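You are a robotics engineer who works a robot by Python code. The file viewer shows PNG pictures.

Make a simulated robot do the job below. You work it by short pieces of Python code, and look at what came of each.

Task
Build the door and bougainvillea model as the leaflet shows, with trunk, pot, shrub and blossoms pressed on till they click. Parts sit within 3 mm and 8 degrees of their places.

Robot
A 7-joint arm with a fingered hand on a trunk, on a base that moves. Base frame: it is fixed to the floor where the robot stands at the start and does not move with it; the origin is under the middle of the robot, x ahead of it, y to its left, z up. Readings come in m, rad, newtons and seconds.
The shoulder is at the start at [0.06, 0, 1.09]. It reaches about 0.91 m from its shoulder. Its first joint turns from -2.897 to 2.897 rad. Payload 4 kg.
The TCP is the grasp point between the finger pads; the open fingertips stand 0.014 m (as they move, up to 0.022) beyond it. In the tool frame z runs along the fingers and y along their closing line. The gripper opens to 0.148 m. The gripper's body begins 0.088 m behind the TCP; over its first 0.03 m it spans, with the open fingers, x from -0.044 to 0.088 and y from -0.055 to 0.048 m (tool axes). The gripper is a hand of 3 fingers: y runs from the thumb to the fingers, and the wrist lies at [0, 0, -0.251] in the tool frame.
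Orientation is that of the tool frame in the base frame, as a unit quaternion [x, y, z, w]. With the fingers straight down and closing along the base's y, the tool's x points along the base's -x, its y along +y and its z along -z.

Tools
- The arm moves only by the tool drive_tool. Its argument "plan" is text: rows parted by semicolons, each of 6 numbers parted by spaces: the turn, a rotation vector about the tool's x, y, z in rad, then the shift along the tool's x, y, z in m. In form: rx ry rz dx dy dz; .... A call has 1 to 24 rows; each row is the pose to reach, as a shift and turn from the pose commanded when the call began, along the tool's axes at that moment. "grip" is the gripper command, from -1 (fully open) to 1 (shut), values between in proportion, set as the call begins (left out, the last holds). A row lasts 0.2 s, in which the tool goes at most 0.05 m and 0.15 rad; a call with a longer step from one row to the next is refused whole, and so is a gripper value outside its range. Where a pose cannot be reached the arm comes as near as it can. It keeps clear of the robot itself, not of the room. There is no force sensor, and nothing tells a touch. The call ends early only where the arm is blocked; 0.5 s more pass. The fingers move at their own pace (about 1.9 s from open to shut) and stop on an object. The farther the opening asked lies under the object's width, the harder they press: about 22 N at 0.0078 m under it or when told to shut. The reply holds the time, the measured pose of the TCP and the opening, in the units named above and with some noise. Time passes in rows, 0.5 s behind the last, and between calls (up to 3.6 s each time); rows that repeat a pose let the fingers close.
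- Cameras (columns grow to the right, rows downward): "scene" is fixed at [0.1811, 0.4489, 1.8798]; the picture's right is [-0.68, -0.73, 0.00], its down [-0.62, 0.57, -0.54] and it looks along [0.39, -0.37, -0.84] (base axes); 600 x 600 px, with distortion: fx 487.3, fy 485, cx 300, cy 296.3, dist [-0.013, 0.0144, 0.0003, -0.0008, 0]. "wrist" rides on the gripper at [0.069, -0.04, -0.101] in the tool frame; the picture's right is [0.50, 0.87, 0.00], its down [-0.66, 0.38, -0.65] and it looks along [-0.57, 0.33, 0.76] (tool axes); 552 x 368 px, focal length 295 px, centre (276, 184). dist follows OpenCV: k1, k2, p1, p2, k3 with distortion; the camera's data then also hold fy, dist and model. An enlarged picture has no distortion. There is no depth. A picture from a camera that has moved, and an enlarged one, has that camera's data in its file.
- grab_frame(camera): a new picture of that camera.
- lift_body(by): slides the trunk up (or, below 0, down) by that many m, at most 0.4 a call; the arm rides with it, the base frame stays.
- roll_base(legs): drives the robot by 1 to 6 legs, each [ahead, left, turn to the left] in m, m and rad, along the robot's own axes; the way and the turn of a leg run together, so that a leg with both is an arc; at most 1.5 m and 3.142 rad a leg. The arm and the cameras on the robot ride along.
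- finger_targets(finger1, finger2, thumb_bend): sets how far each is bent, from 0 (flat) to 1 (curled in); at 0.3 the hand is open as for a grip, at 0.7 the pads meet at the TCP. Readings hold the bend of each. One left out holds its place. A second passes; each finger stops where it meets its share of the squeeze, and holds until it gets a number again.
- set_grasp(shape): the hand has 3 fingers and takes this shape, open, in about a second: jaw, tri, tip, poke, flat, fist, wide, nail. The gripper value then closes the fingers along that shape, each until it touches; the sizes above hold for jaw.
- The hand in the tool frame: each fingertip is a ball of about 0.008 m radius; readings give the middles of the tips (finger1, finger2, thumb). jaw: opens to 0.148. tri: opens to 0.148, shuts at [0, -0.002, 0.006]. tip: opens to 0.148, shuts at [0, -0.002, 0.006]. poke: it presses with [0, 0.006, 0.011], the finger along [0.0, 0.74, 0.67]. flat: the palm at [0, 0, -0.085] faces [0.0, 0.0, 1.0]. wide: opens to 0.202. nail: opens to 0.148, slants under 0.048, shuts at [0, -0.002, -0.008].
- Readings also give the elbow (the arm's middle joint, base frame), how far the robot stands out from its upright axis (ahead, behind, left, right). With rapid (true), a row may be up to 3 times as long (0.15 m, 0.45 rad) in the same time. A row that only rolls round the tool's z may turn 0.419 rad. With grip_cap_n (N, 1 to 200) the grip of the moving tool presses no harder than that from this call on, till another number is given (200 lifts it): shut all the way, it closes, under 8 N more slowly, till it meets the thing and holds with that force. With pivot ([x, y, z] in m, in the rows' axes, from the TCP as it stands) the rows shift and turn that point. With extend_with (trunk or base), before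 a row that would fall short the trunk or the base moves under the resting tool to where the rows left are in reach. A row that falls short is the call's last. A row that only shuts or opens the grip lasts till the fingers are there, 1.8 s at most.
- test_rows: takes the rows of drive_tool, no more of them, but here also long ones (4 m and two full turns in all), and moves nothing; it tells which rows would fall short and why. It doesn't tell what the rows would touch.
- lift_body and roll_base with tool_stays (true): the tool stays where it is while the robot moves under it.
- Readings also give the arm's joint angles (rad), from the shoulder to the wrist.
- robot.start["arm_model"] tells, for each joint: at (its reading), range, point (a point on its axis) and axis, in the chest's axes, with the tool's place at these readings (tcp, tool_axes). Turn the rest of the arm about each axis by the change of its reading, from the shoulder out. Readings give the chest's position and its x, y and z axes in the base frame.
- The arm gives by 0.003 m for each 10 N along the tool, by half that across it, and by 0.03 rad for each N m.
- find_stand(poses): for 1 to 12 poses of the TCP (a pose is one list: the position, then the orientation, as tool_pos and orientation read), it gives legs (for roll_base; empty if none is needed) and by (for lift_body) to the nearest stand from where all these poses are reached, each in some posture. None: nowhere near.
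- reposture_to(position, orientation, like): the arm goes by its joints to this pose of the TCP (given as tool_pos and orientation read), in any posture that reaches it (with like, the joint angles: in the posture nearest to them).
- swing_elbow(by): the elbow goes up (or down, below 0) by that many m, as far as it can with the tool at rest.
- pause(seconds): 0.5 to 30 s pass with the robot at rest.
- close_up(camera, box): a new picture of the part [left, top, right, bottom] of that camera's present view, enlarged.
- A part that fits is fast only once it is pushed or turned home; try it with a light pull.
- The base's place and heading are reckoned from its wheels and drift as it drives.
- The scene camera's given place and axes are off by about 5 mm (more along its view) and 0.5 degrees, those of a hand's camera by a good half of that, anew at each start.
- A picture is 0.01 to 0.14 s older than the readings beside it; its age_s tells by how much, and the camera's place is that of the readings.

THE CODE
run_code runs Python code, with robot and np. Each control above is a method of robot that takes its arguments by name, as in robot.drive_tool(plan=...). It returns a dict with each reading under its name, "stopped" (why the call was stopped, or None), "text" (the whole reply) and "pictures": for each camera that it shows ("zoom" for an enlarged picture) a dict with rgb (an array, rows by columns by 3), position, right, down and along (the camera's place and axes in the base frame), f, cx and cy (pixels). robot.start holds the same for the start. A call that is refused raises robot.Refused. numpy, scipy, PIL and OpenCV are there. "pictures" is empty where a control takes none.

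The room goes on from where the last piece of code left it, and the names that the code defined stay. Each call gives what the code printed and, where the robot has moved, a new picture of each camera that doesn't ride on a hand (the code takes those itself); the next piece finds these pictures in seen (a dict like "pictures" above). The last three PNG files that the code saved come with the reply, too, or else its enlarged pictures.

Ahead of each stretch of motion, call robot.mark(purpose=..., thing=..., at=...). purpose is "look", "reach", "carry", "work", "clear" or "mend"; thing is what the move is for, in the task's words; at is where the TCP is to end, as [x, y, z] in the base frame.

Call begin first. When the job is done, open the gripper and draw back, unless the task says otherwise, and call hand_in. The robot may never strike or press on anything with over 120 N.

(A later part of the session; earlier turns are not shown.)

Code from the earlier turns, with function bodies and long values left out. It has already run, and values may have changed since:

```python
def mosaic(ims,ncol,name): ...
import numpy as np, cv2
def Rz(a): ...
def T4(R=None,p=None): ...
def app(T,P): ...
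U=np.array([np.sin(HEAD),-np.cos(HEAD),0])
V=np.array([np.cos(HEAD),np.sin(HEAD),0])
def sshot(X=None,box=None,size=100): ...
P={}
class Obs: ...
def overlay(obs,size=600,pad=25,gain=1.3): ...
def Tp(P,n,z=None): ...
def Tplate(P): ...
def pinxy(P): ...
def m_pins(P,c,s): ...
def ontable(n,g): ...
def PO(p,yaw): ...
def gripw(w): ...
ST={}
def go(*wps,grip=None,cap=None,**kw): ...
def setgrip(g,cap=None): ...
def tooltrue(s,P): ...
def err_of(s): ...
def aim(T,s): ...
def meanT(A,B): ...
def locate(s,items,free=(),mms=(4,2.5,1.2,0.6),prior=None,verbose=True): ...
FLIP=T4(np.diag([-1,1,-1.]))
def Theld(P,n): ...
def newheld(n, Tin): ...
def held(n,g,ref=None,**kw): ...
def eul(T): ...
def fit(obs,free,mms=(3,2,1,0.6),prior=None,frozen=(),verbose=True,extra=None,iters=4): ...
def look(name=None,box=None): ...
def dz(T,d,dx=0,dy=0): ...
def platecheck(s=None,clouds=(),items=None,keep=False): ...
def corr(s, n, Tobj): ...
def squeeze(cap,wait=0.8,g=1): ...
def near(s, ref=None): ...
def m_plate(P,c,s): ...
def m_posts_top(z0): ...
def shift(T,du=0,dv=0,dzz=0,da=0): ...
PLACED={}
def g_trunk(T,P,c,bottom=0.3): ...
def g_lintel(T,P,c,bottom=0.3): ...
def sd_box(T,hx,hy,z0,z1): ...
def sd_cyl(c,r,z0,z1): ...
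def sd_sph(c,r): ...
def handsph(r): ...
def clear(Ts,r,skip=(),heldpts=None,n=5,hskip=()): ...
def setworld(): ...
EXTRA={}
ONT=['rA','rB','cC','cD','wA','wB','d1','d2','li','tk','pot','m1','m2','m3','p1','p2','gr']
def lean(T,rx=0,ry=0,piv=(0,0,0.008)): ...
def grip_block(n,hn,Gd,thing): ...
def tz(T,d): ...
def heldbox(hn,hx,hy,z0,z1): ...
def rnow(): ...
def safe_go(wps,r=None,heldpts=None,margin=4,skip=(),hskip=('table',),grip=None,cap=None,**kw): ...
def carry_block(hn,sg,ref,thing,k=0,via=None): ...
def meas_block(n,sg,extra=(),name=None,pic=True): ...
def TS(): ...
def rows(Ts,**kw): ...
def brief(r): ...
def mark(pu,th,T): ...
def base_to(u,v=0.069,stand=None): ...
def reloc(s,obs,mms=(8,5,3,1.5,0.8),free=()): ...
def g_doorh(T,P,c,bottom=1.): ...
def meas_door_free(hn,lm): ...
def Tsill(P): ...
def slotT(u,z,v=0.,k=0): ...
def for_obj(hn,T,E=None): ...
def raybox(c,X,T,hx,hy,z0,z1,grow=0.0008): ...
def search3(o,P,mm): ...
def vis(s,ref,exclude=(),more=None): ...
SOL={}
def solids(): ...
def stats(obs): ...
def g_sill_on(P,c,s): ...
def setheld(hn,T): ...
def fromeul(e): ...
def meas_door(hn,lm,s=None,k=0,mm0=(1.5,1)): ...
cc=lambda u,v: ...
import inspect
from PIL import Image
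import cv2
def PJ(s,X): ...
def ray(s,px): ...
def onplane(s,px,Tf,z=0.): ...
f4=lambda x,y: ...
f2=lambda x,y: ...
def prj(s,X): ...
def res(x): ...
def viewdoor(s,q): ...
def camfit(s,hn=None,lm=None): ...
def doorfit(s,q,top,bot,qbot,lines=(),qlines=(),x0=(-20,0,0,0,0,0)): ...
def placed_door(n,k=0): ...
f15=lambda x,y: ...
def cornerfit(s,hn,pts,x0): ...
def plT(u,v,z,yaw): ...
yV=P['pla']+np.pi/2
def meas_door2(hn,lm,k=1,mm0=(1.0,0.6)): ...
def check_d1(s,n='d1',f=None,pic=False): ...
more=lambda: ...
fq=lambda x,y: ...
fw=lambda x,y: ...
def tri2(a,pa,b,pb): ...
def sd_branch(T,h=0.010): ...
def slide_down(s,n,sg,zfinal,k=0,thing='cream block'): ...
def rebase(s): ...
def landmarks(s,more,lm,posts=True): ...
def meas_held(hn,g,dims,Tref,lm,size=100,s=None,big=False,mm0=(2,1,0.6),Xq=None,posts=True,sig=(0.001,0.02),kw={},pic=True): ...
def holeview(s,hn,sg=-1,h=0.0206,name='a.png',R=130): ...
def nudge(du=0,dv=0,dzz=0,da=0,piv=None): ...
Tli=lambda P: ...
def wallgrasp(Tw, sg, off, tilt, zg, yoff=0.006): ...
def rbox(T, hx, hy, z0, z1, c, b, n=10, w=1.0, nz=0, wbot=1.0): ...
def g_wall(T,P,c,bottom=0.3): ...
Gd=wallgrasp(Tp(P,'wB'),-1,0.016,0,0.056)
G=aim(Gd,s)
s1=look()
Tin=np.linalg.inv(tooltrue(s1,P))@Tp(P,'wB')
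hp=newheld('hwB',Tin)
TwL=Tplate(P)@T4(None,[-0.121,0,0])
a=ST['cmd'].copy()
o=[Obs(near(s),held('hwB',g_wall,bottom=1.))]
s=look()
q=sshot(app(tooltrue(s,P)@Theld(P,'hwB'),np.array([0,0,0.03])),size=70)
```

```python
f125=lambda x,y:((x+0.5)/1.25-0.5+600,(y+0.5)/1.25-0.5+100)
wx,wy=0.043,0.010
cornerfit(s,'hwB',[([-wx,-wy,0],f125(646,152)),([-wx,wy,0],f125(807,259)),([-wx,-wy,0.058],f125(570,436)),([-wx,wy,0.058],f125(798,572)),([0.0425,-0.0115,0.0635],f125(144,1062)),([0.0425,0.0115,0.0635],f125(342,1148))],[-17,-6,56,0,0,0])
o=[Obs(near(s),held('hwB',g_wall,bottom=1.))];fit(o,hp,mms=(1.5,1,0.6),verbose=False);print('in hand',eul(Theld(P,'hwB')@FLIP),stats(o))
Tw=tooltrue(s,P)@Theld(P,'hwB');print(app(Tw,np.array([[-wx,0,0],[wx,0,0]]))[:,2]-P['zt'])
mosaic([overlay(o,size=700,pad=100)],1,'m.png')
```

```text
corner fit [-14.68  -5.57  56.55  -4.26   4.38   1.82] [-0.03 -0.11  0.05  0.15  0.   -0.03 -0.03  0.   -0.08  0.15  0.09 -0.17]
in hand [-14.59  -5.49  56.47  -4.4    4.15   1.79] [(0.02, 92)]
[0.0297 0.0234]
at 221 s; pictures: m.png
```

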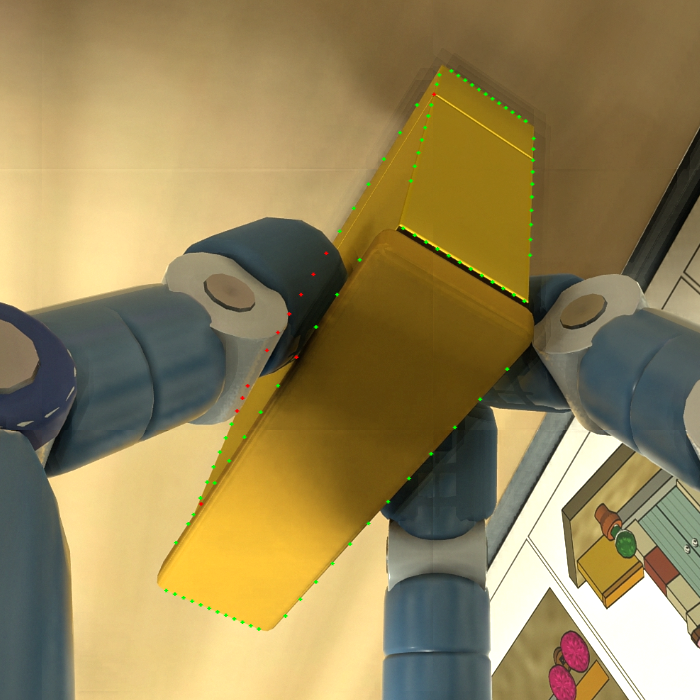

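```python
DW=(0.043,0.012,0,0.0644);hbw=heldbox('hwB',0.043,0.011,0,0.0644)
TpinL=TwL@T4(None,[0,0,0.012])
c=for_obj('hwB',TpinL@T4(None,[-0.002,0,0.008]),fromeul([-0.3,0,-1.8,-0.2,-0.4,-0.1]))
a=ST['cmd'].copy();w1=shift(a,0.03,-0.035,0.04);top=shift(c,-0.02,0.0,0.035)
safe_go([w1,top,c],heldpts=hbw,blend=0.04,end=0.006,acc=0.012);print(ST['r']['fingertips'])
s=look();q=sshot(app(TwL,np.array([0,0,0.04])),size=70)
Image.fromarray(s['rgb']).resize((1104,736)).save('c.png');Image.fromarray(q['rgb']).save('b.png')
```

```text
clear [(5.7, 'sill', 'held', 1.0), (6.0, 'pin_wl1', 'held', 1.0), (6.3, 'pin_wl2', 'held', 1.0), (10.3, 'stackL', 'held', 1.0)]
t 223.2 pos [0.5998, 0.0583, 0.962] w 0.0246 q [-0.429, 0.543, -0.677, 1.763, 0.29, 1.028, -0.353] chest z 1.0896 stopped None
[[0.006, 0.006, 0.0035], [-0.0116, 0.0048, 0.0032], [-0.0001, -0.0241, 0.0064]]
at 223 s; pictures: scene, c.png, b.png
```

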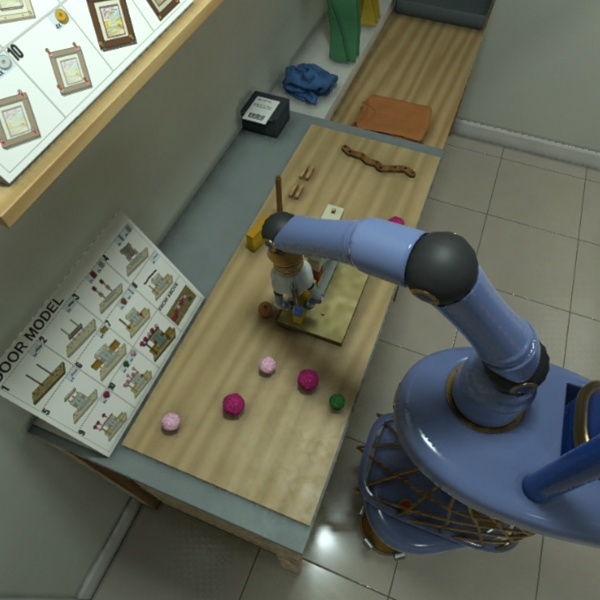

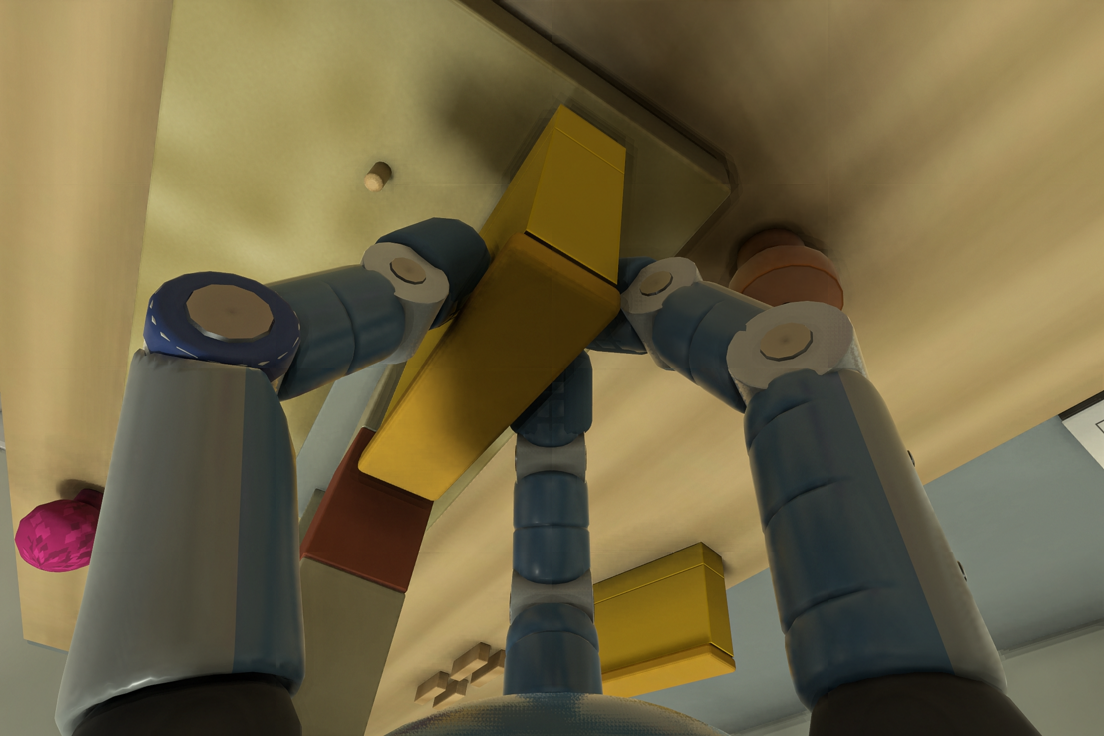

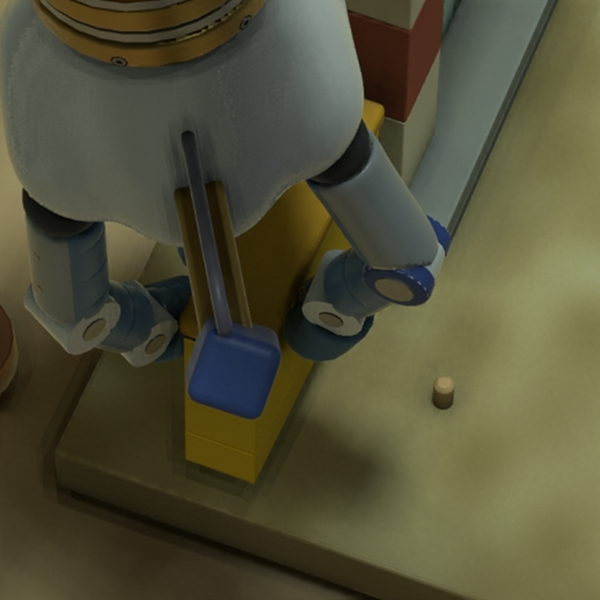

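```python
LM=[ontable('wA',g_wall),'rB','cD']
s=meas_held('hwB',g_wall,DW,TpinL,LM,size=70,s=s,big=True,posts=False,mm0=(2,1,0.6),kw=dict(bottom=1.))
```

```text
wrist [-5.34 -0.25  7.39 -0.86  2.87 -0.92] both [-5.33 -0.24  7.43 -0.86  2.89 -0.92] 
  in hand [-12.45  -6.28  57.31  -3.76   6.88   2.26] err [ 0.68  0.97 -2.32  0.02 -0.18  0.19] [(0.05, 43), (0.03, 10), (0.17, 83), (0.1, 29), (0.03, 10), (0.02, 88), (0.02, 21)]
at 223 s; pictures: m.png
```

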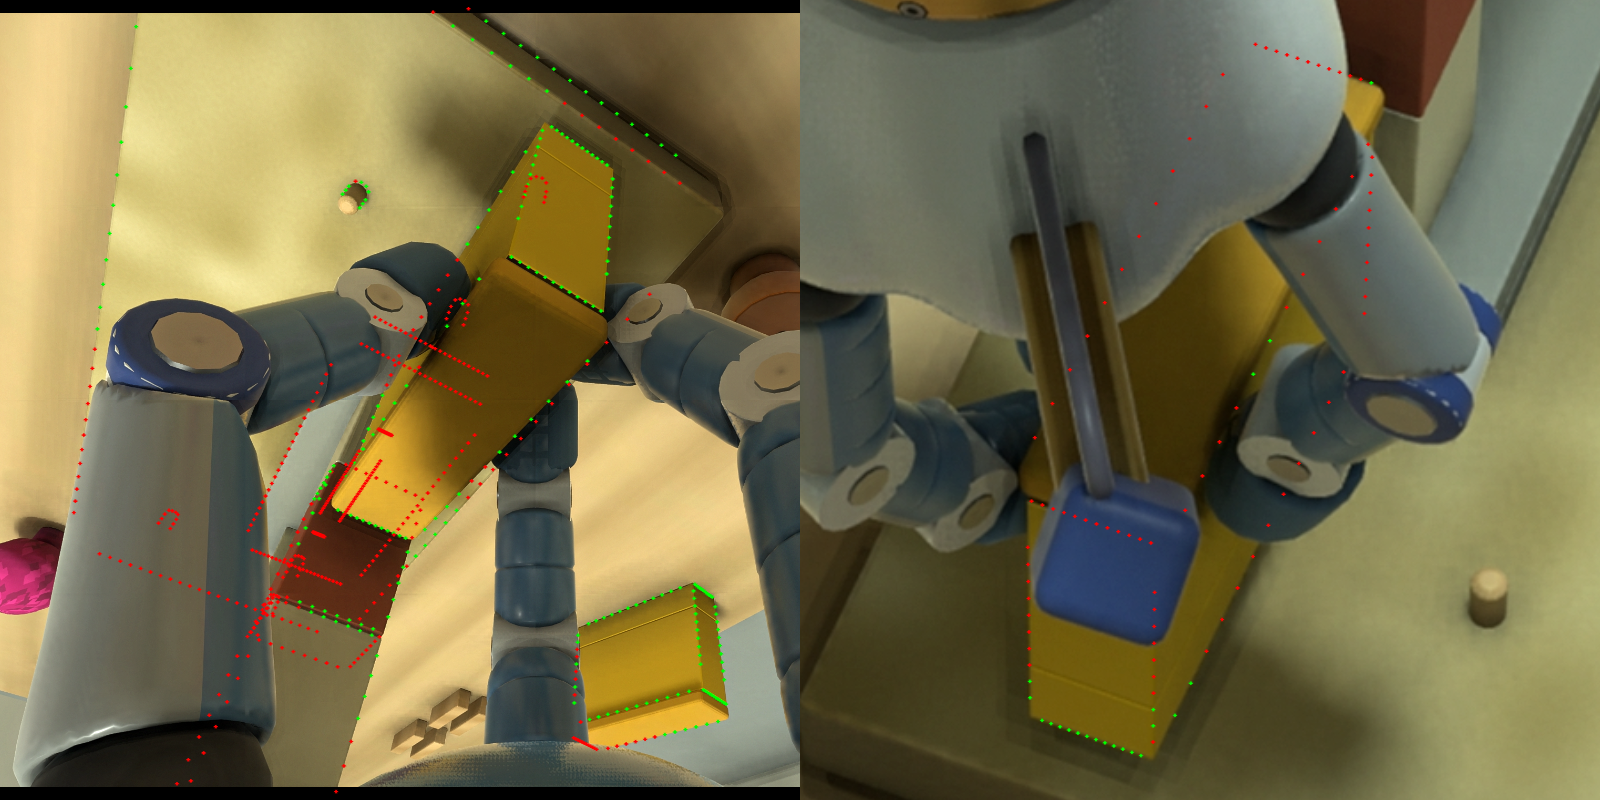

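```python
c=corr(s,'hwB',TpinL@fromeul([0,0,2.5,0,0.6,0]));mark('work','wall',dz(c,-0.014))
safe_go([meanT(ST['cmd'],c),c],heldpts=hbw,margin=-1,acc=0.01,end=0.004,skip=('pin_wl1','pin_wl2'))
s=meas_held('hwB',g_wall,DW,TpinL,LM,size=70,posts=False,mm0=(1.5,1,0.6),kw=dict(bottom=1.));print(ST['r']['fingertips'])
```

```text
clear [(0.1, 'sill', 'held', 1.0), (5.2, 'stackL', 'held', 1.0), (11.7, 'plate', 'held', 1.0), (15.4, 'postL', 'held', 1.0)]
t 224.2 pos [0.6013, 0.0557, 0.9547] w 0.0246 q [-0.459, 0.541, -0.689, 1.796, 0.258, 0.97, -0.337] chest z 1.0896 stopped None
wrist [0.52 0.65 1.87 0.17 0.41 0.16] both [0.53 0.66 1.89 0.18 0.42 0.17] 
  in hand [-12.37  -6.31  57.31  -3.74   6.96   2.26] err [ 0.39  1.43 -1.66 -0.19 -0.46  0.06] [(0.11, 36), (0.03, 10), (0.16, 88), (0.08, 26), (0.02, 10), (0.02, 87), (0.07, 3)]
[[0.006, 0.006, 0.0035], [-0.0116, 0.0048, 0.0032], [-0.0001, -0.0241, 0.0064]]
at 224 s; pictures: scene, m.png
```

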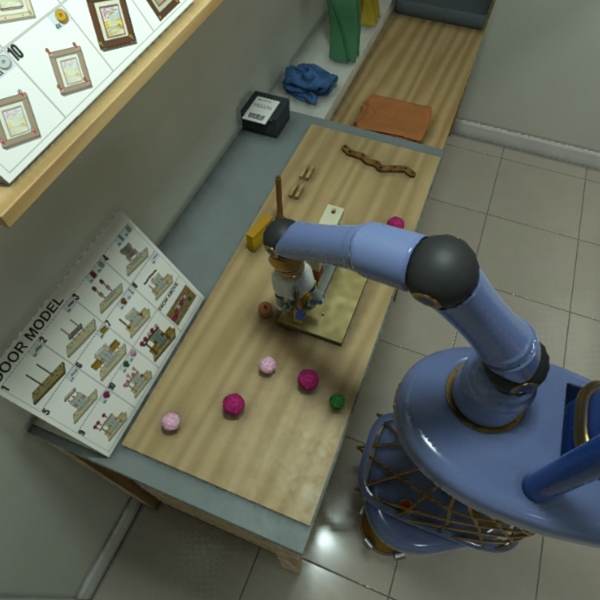

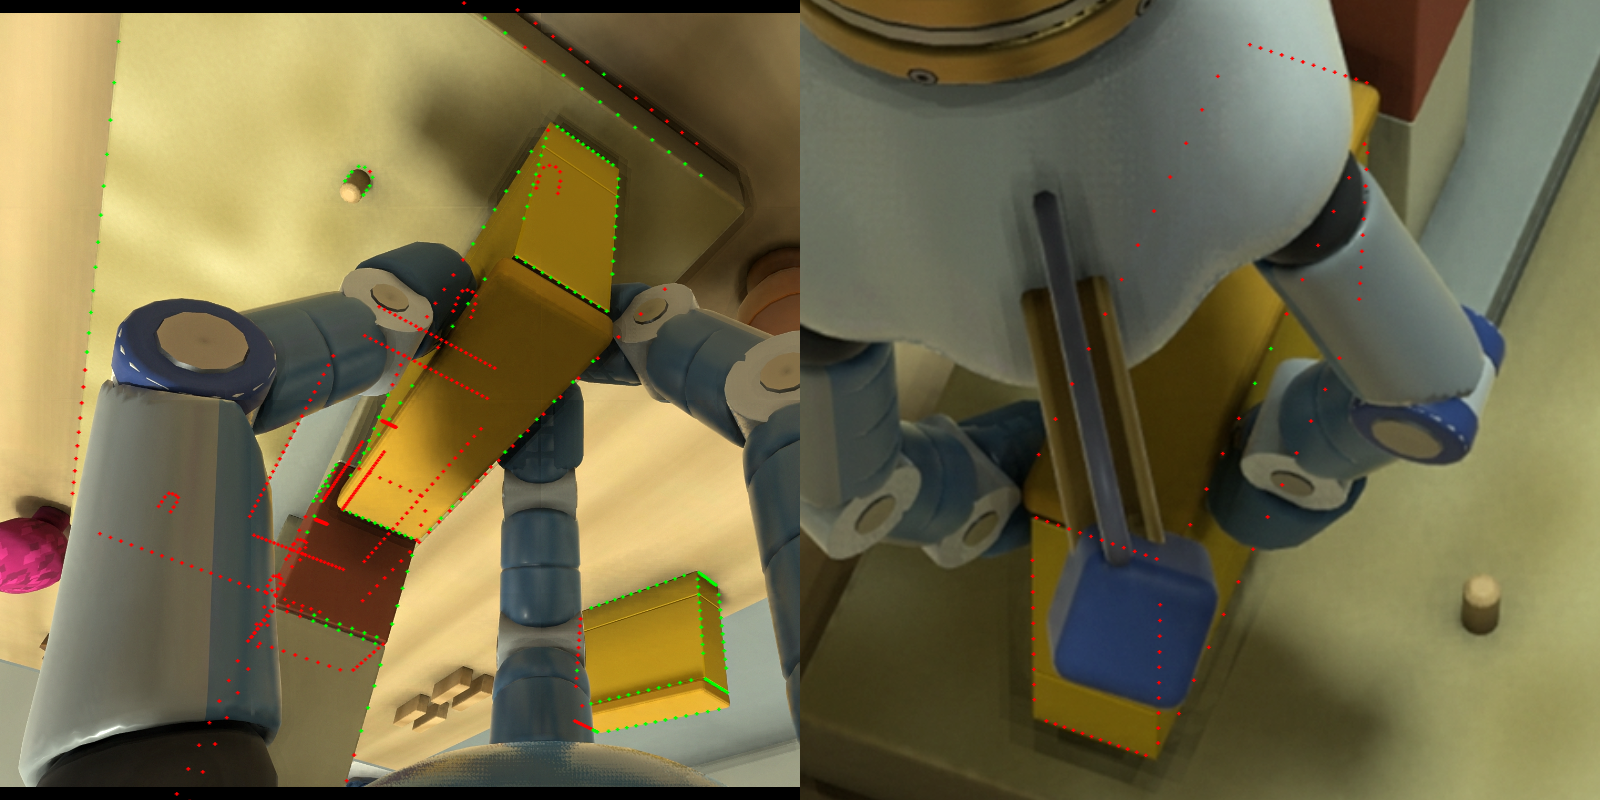

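```python
rows([nudge(-0.3,-0.55,-1.0,-0.1)])
s=meas_held('hwB',g_wall,DW,TpinL,LM,size=70,posts=False,mm0=(1.0,0.6),kw=dict(bottom=1.))
d=s['off'][:3,3]*1000
if max(abs(d[0]),abs(d[1]))<0.45:
    rows([nudge(-0.3*d[0],-0.3*d[1],-1.5),nudge(-0.3*d[0],-0.3*d[1],-d[2]-3)])
    s=meas_held('hwB',g_wall,DW,TpinL,LM,size=70,posts=False,mm0=(3,1.5,1.0,0.6),kw=dict(bottom=1.),sig=(0.002,0.03))
```

```text
t 224.6 pos [0.6005, 0.0543, 0.9539] w 0.0246 q [-0.459, 0.541, -0.689, 1.799, 0.258, 0.969, -0.339] chest z 1.0896 stopped None
wrist [ 0.94 -0.15  1.05  0.17  0.41  0.14] both [ 0.94 -0.15  1.08  0.17  0.42  0.14] 
  in hand [-12.37  -6.31  57.31  -3.74   6.95   2.26] err [-0.32  1.16 -1.76 -0.18 -0.45 -0.01] [(0.09, 35), (0.03, 10), (0.17, 93), (0.08, 26), (0.03, 10), (0.02, 87), (0.09, 3)]
at 225 s; pictures: scene, m.png
```

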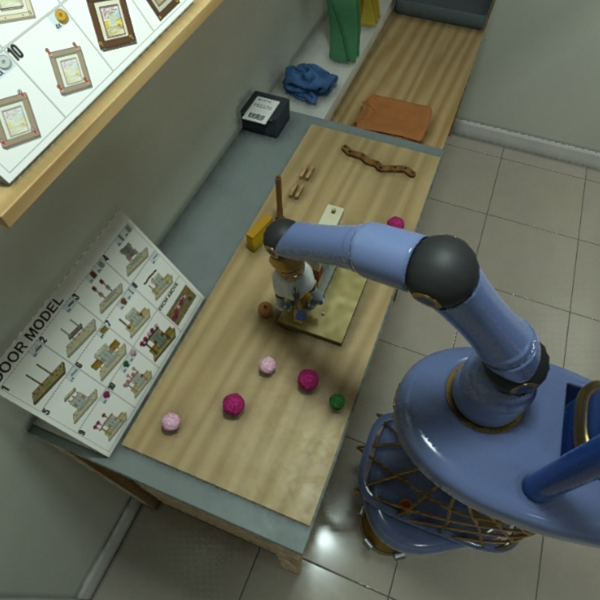

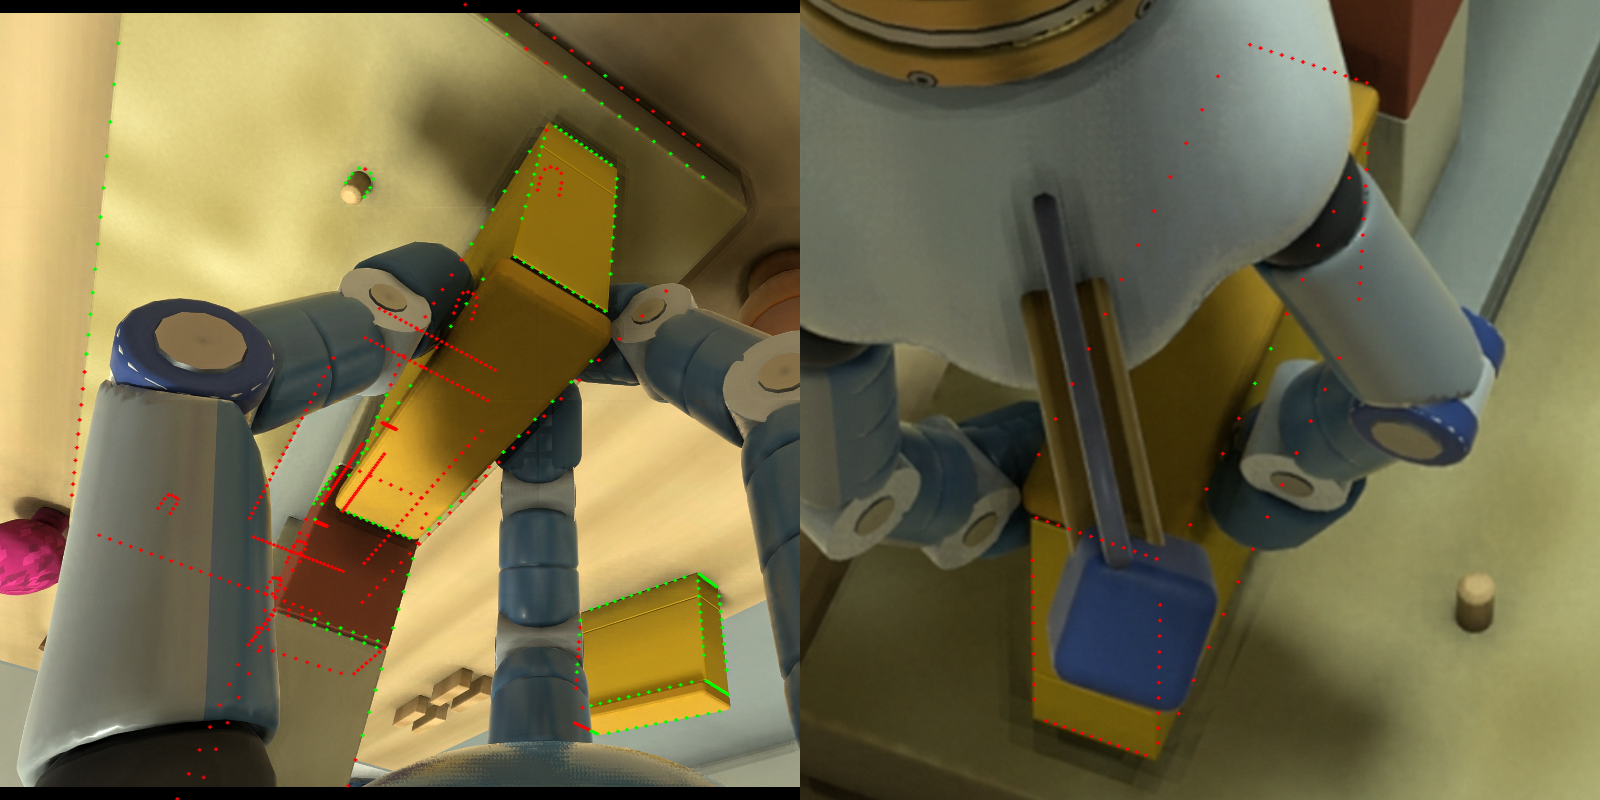

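```python
rows([nudge(-0.6,0.05,-0.5,0)])
s=meas_held('hwB',g_wall,DW,TpinL,LM,size=70,posts=False,mm0=(1.0,0.6),kw=dict(bottom=1.))
d=s['off'][:3,3]*1000
if max(abs(d[0]),abs(d[1]))<0.55:
    rows([nudge(-0.3*d[0],-0.3*d[1],-1.5),nudge(-0.3*d[0],-0.3*d[1],-d[2]-3)])
    s=meas_held('hwB',g_wall,DW,TpinL,LM,size=70,posts=False,mm0=(3,1.5,1.0,0.6),kw=dict(bottom=1.),sig=(0.002,0.03))
```

```text
t 224.9 pos [0.6004, 0.0543, 0.954] w 0.0246 q [-0.459, 0.541, -0.689, 1.799, 0.258, 0.969, -0.339] chest z 1.0896 stopped None
wrist [ 0.75 -0.13  1.2   0.18  0.45  0.11] both [ 0.55 -0.1   1.29  0.2   0.49  0.08] 
  in hand [-12.37  -6.3   57.31  -3.74   6.95   2.25] err [-0.69  1.08 -2.46 -0.21 -0.38  0.05] [(0.07, 35), (0.04, 10), (0.16, 93), (0.07, 26), (0.04, 10), (0.02, 87), (0.06, 3)]
at 225 s; pictures: scene, m.png
```

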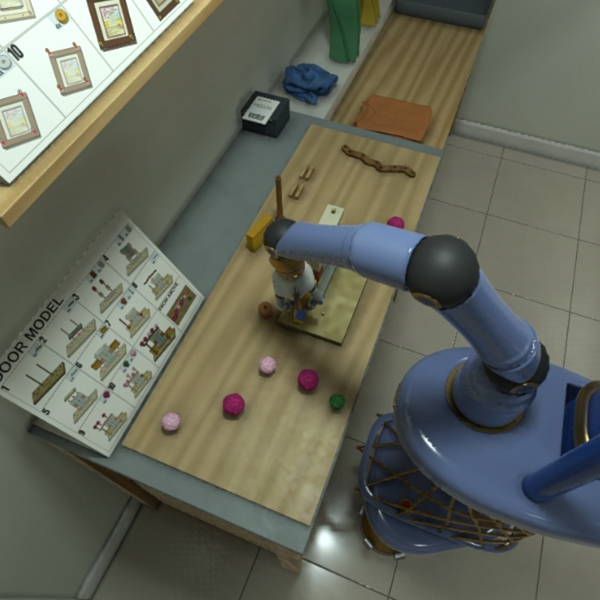

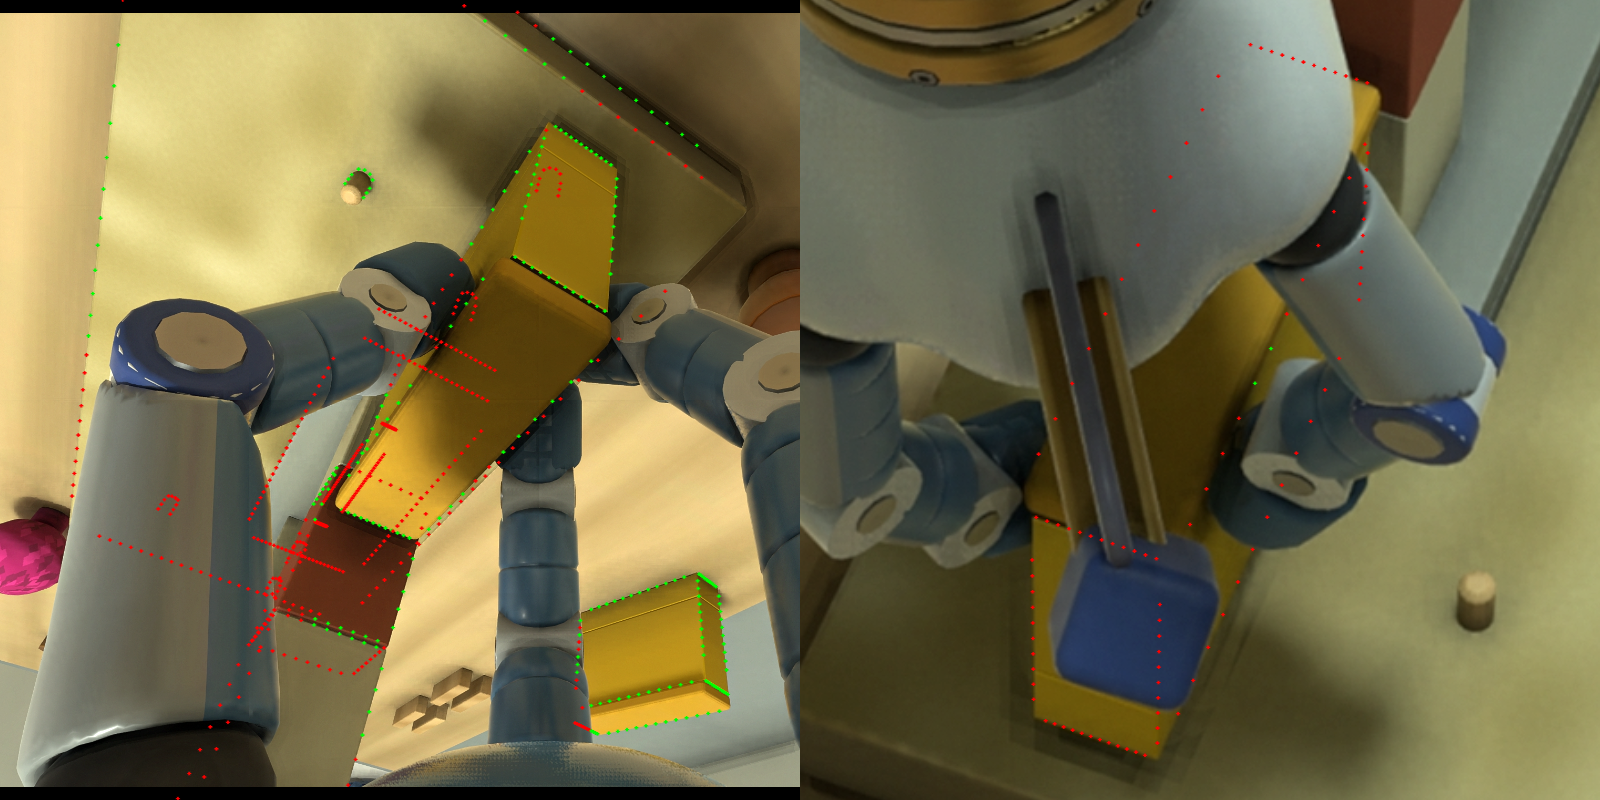

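```python
rows([nudge(0,0,-1.2),nudge(0,0,-3.7)])
s=meas_held('hwB',g_wall,DW,TpinL,LM,size=70,posts=False,mm0=(3,1.5,1.0,0.6),kw=dict(bottom=1.),sig=(0.002,0.03))
```

```text
t 225.7 pos [0.6009, 0.0547, 0.9498] w 0.0247 q [-0.456, 0.546, -0.686, 1.805, 0.264, 0.958, -0.34] chest z 1.0896 stopped None
wrist [ 0.48 -0.3  -3.15  0.17  0.81  0.07] both [ 0.3  -0.27 -3.07  0.19  0.85  0.04] 
  in hand [-12.08  -6.28  57.34  -3.77   7.29   2.26] err [-0.68  0.99 -1.86 -0.18 -0.36  0.08] [(0.05, 40), (0.03, 10), (0.18, 81), (0.08, 27), (0.04, 9), (0.02, 88), (0.01, 3)]
at 226 s; pictures: scene, m.png
```

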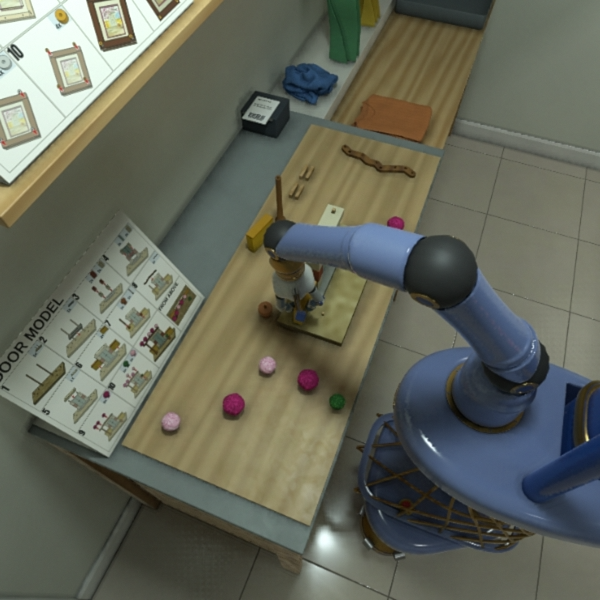

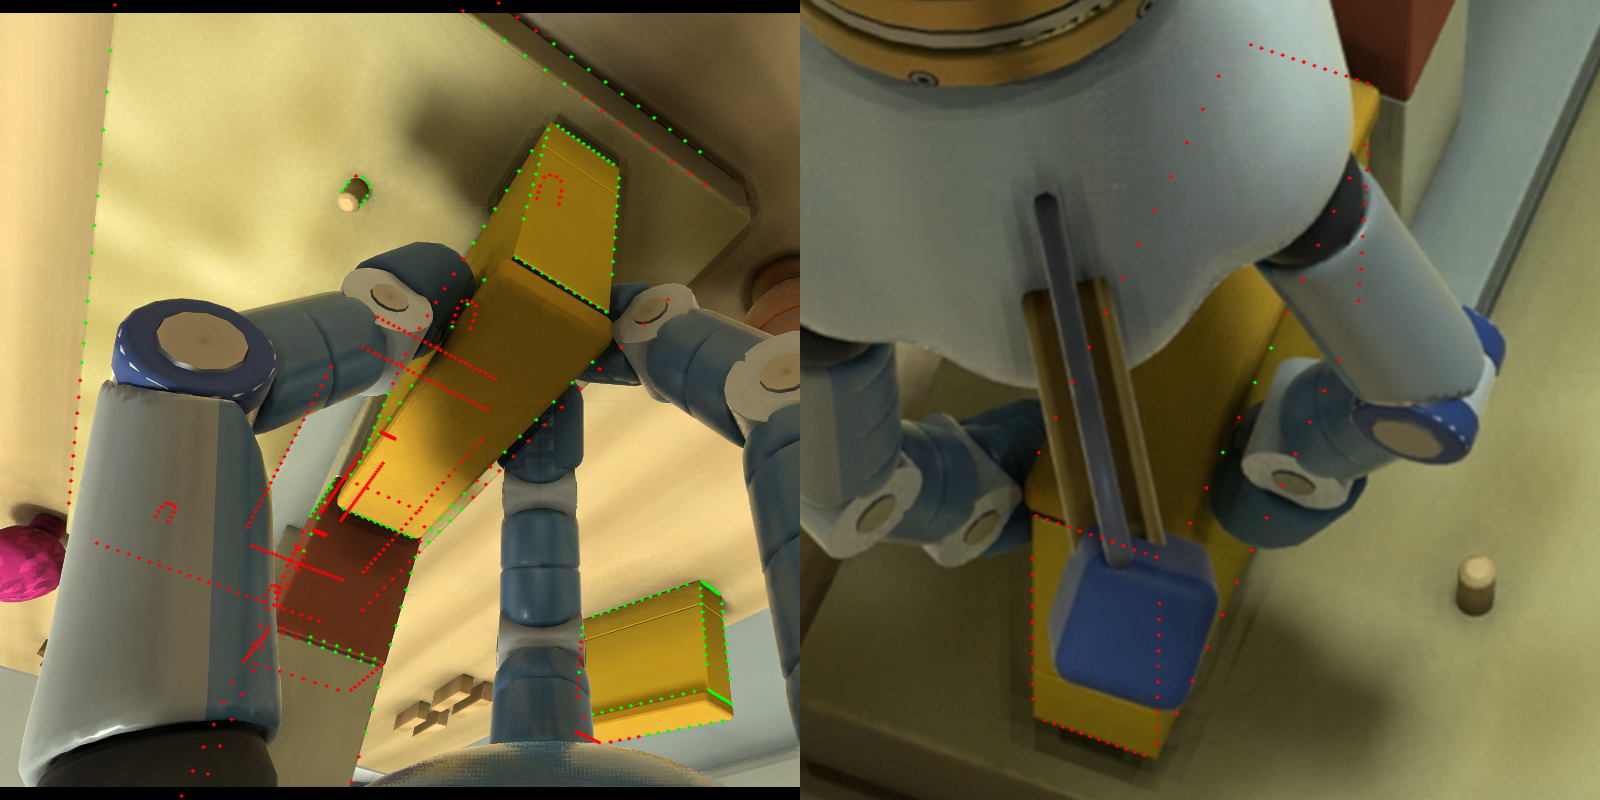

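```python
c=corr(s,'hwB',TwL@fromeul([0.0,-0.1,0.3,0,0,0]));rows([meanT(ST['cmd'],c),c])
s=meas_held('hwB',g_wall,DW,TwL,LM,size=70,posts=False,mm0=(2,1.0,0.6),kw=dict(bottom=1.),sig=(0.002,0.03))
Tt=tooltrue(s,P)
for r_ in (0.03,0.036,0.04): print(clear([Tt,shift(Tt,-0.01,0,0.03),shift(Tt,-0.03,0,0.08)],r_,n=3))
```

```text
t 226.4 pos [0.601, 0.0555, 0.942] w 0.0247 q [-0.461, 0.564, -0.681, 1.81, 0.264, 0.939, -0.332] chest z 1.0897 stopped None
wrist [ 0.58 -0.32  0.67  0.24 -0.28  0.06] both [ 0.5  -0.3   0.79  0.25 -0.23  0.06] 
  in hand [-12.6   -6.02  57.25  -4.     6.91   2.37] err [-0.83  0.41 -2.2  -0.2  -0.22 -0.07] [(0.07, 39), (0.02, 8), (0.15, 72), (0.07, 24), (0.02, 6), (0.02, 88), (0.19, 6)]
[(27.3, 'stackL', 'f2m', np.float64(0.0)), (29.9, 'lintel', 'f2p', np.float64(0.35)), (31.6, 'pin_wl2', 'f1d', np.float64(0.0))]
[(26.1, 'stackL', 'f2m', np.float64(0.0)), (28.3, 'lintel', 'f2p', np.float64(0.35)), (31.8, 'plate', 'f1d', np.float64(0.0))]
[(25.0, 'stackL', 'f2m', np.float64(0.0)), (27.4, 'lintel', 'f2p', np.float64(0.35)), (31.7, 'plate', 'f1d', np.float64(0.0))]
at 226 s; pictures: scene, m.png
```

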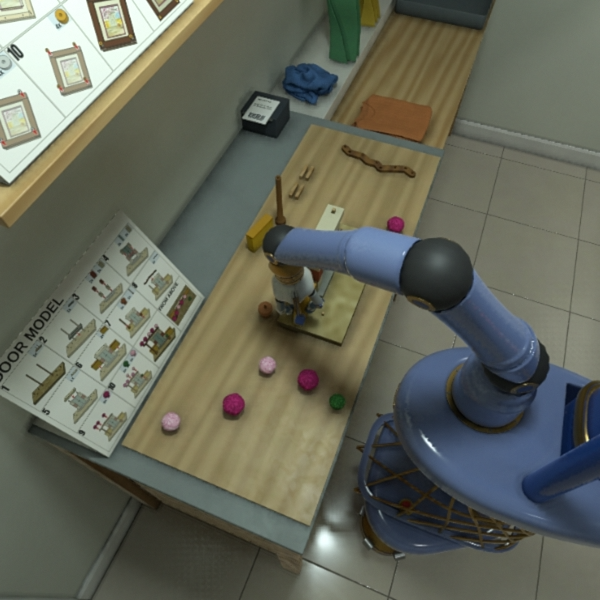

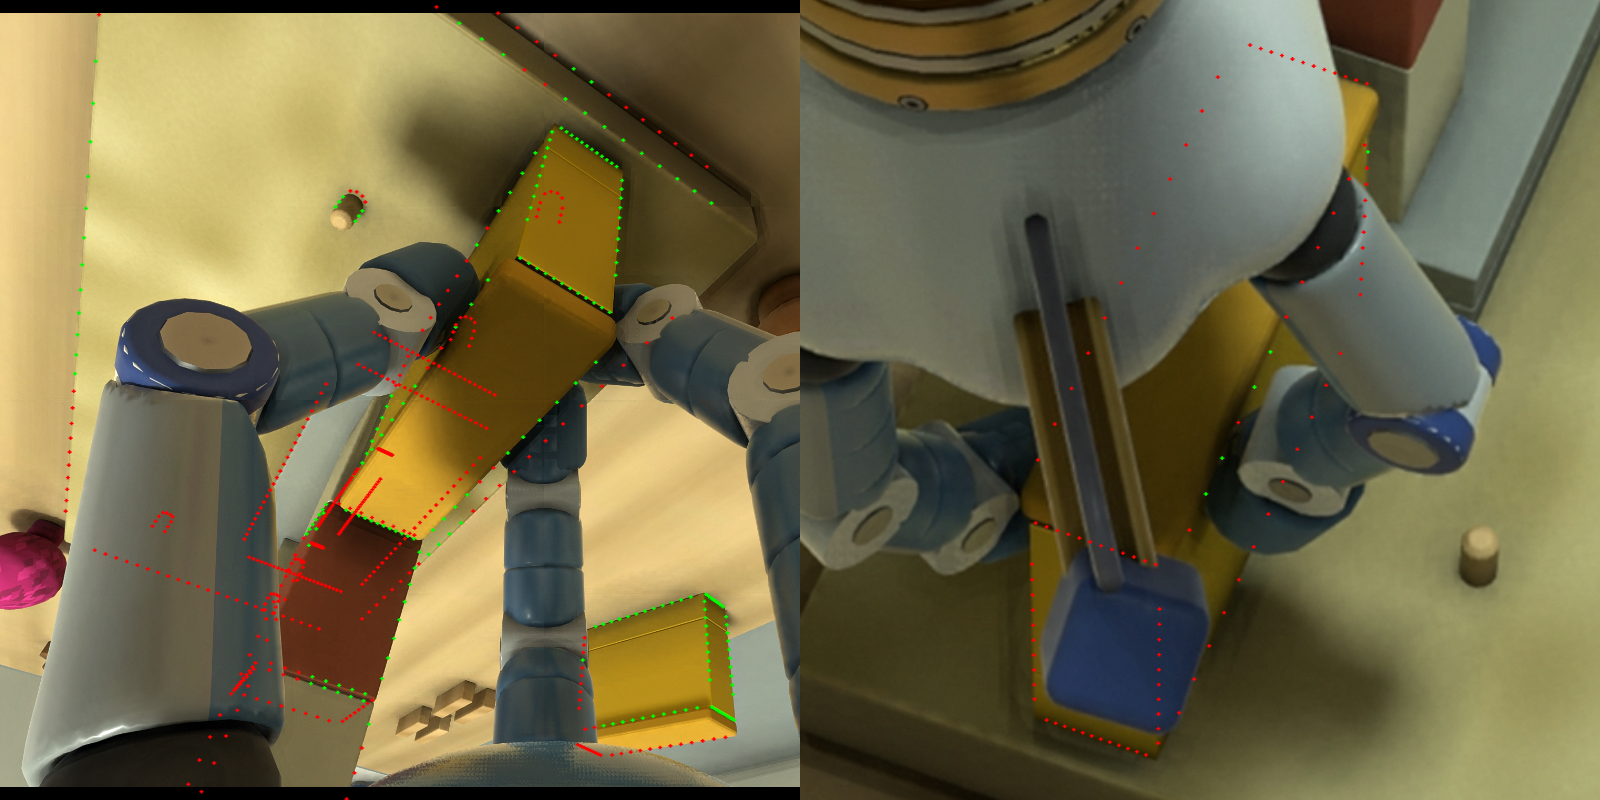

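```python
mark('clear','wall',dz(ST['cmd'],0.15));setgrip(gripw(0.066))
def placed_wall(n,sg):
    P.update({n+'pu':0.,n+'pv':0.,n+'pa':0.,n+'pz':0.})
    T=lambda P:Tplate(P)@T4(Rz(P[n+'pa']),[sg*0.121+P[n+'pu'],P[n+'pv'],P[n+'pz']])
    f=lambda P,c,s:g_wall(T(P),P,c)
    PLACED[n]=(T,f);SOL[n]=lambda:(T(P),0.043,0.011,0,0.0644);EXTRA[n+'p']=sd_box(T(P),0.043,0.012,0,0.0644);setworld();return T,f
TwBp,fwB=placed_wall('wB',-1)
a=ST['cmd'].copy();w1=shift(a,-0.004,0,0.03)
e=PO(np.array([*(U*0.20+V*0.70),1.095]),yV-0.15)
safe_go([w1,shift(a,-0.02,0.03,0.09),e],margin=2,blend=0.04,acc=0.016)
q=sshot(app(TwL,np.array([0,0,0.03])),size=70)
mark('reach','wall',PO(np.array([P['wAx'],P['wAy'],0.92]),yV))
base_to(0.34,stand=4)
s=look();Image.fromarray(s['rgb']).resize((1104,736)).save('c.png');Image.fromarray(q['rgb']).save('b.png')
```

```text
t 228.0 pos [0.6, 0.0566, 0.9402] w 0.0657 q [-0.461, 0.565, -0.679, 1.81, 0.264, 0.939, -0.33] chest z 1.0896 stopped None
[[0.0365, 0.0212, 0.0057], [-0.0345, 0.0202, 0.0064], [0.0003, -0.0405, 0.0066]] [0.52, 0.53, 0.52]
Traceback (most recent call last):
  File "code170", line 10, in <module>
    e=PO(np.array([*(U*0.20+V*0.70),1.095]),yV-0.15)
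ValueError: could not broadcast input array from shape (4,) into shape (3,)
at 228 s; pictures: scene
```

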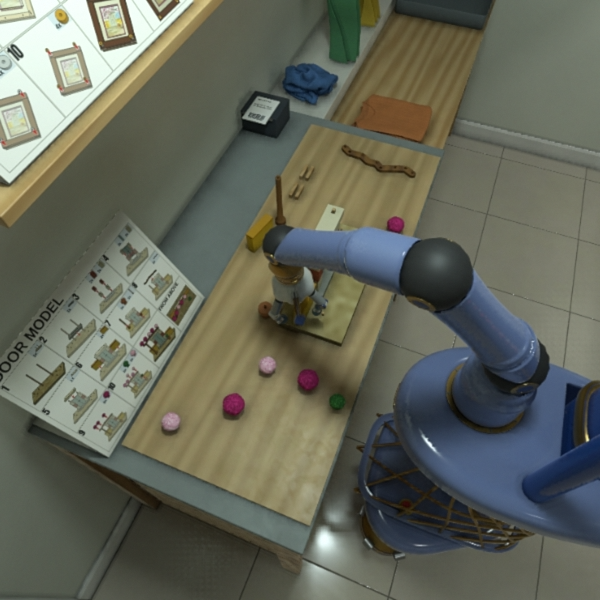

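```python
def UV(u,v,z): return U*u+V*v+np.array([0,0,z])
e=PO(UV(0.20,0.69,1.09),yV-0.15)
safe_go([w1,shift(a,-0.02,0.03,0.09),e],margin=2,blend=0.04,acc=0.016)
q=sshot(app(TwL,np.array([0,0,0.03])),size=70)
mark('reach','wall',PO(np.array([P['wAx'],P['wAy'],0.92]),yV))
base_to(0.34,stand=4)
s=look();Image.fromarray(s['rgb']).resize((1104,736)).save('c.png');q=sshot(app(TwL,np.array([0.05,0,0.05])),size=100);Image.fromarray(q['rgb']).save('b.png')
```

```text
clear [(7.6, 'wBp', 'f2d', 0.0), (25.0, 'stackL', 'f2m', 0.0), (27.1, 'lintel', 'f2p', 0.1), (29.7, 'plate', 'f1d', 0.0)]
t 229.9 pos [0.7065, 0.1208, 1.0914] w 0.066 q [-0.232, 0.74, -0.661, 0.976, 0.424, 1.538, -0.136] chest z 1.0897 stopped None
base at 0.1588608389130002 0.06896694774081763 0.46066172094124885 leg [-0.001717038081028929, -0.18113102592317581, 0.0]
t 231.7 pos [0.7843, -0.0445, 1.092] w 0.066 q [-0.234, 0.738, -0.663, 0.979, 0.424, 1.534, -0.138] chest z 1.089 stopped None
read vs cmd [-1.34  0.65 -2.   -0.37 -0.3  -0.35] [0.2073, -0.2731, 0.461]
at 232 s; pictures: scene, c.png, b.png
```

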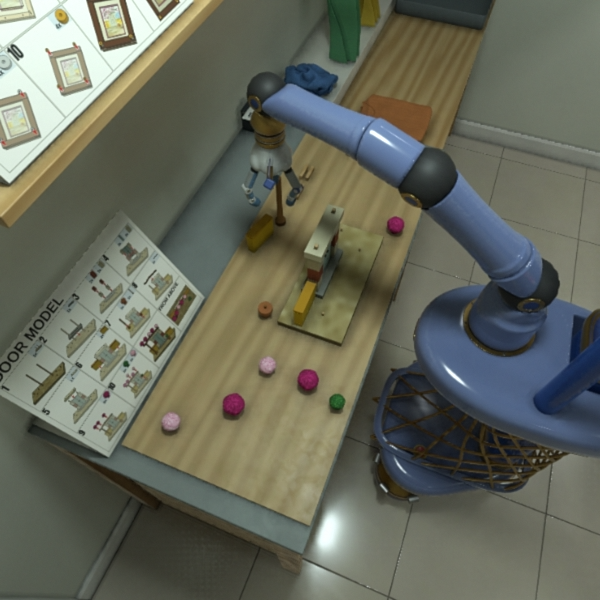

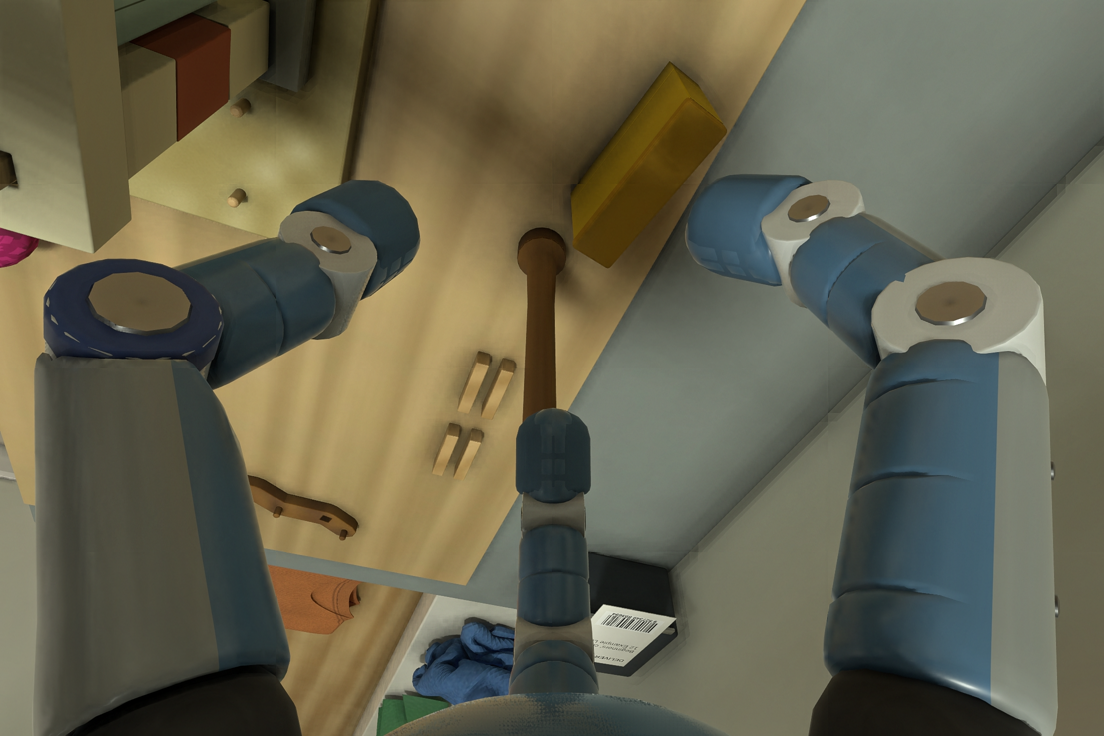

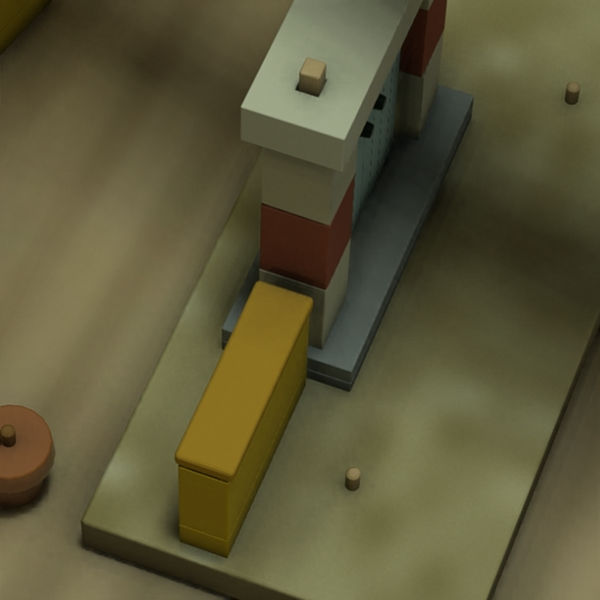

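```python
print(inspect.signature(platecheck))
def platefit(free=True):
    qs=[sshot(app(Tplate(P),np.array([u,v,z])),size=sz) for u,v,z,sz in((-0.11,-0.03,0,100),(0.1,-0.04,0.0,100),(0,0,0.15,80))]
    o=[]
    for q in qs[:2]: o+=[Obs(vis(q,s,('plate',)),m_plate),Obs(vis(q,s),m_pins)]
    o+=[Obs(vis(qs[2],s,('postL','postR')),m_posts_top((0.166,0.166)))]
    old={k:P[k] for k in('plx','ply','pla')};fit(o,list(old),mms=(2,1,0.6),verbose=False)
    d=Tplate(P)[:3,:3].T@np.array([P['plx']-old['plx'],P['ply']-old['ply'],0]);print('plate moved u,v mm, deg',np.round(d[:2]*1000,2),np.degrees(P['pla']-old['pla']).round(3),stats(o))
    if not free: P.update(old)
    return qs,o
qs,o=platefit(False)
ow=[Obs(vis(qs[0],s,('wB',)),fwB)];fit(ow,['wBpu','wBpv','wBpa'],mms=(1,0.5));
ob=[Obs(vis(s,s),ontable('wA',g_wall)),Obs(vis(s,s),ontable('tk',g_trunk)),Obs(vis(s,s,('plate',)),m_plate),Obs(vis(s,s),m_pins),Obs(vis(s,s,('lintel',)),PLACED['lintel'][1])]
reloc(s,ob[:2]);reloc(s,ob,mms=(2,1,0.6));print(stats(ob))
mosaic([overlay(ow+o[:2],size=800),overlay(ob,size=800)],2,'m.png')
```

```text
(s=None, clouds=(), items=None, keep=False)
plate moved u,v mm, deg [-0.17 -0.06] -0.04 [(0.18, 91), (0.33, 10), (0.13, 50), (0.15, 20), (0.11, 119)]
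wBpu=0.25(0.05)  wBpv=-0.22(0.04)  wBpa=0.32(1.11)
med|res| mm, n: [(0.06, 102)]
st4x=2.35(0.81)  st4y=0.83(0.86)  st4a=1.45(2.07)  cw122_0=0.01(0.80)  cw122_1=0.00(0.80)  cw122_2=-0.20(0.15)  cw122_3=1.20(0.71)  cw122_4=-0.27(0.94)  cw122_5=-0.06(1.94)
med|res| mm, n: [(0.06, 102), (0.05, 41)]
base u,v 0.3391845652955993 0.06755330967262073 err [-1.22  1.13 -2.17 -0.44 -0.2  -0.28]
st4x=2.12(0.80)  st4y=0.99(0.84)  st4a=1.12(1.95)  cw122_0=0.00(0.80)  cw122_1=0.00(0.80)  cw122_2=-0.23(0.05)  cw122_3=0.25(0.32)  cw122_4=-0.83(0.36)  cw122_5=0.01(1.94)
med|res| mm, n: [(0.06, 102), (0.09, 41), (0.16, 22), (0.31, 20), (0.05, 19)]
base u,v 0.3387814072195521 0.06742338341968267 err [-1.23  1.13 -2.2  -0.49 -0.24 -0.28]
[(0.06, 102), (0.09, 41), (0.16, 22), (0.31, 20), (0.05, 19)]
at 232 s; pictures: m.png
```

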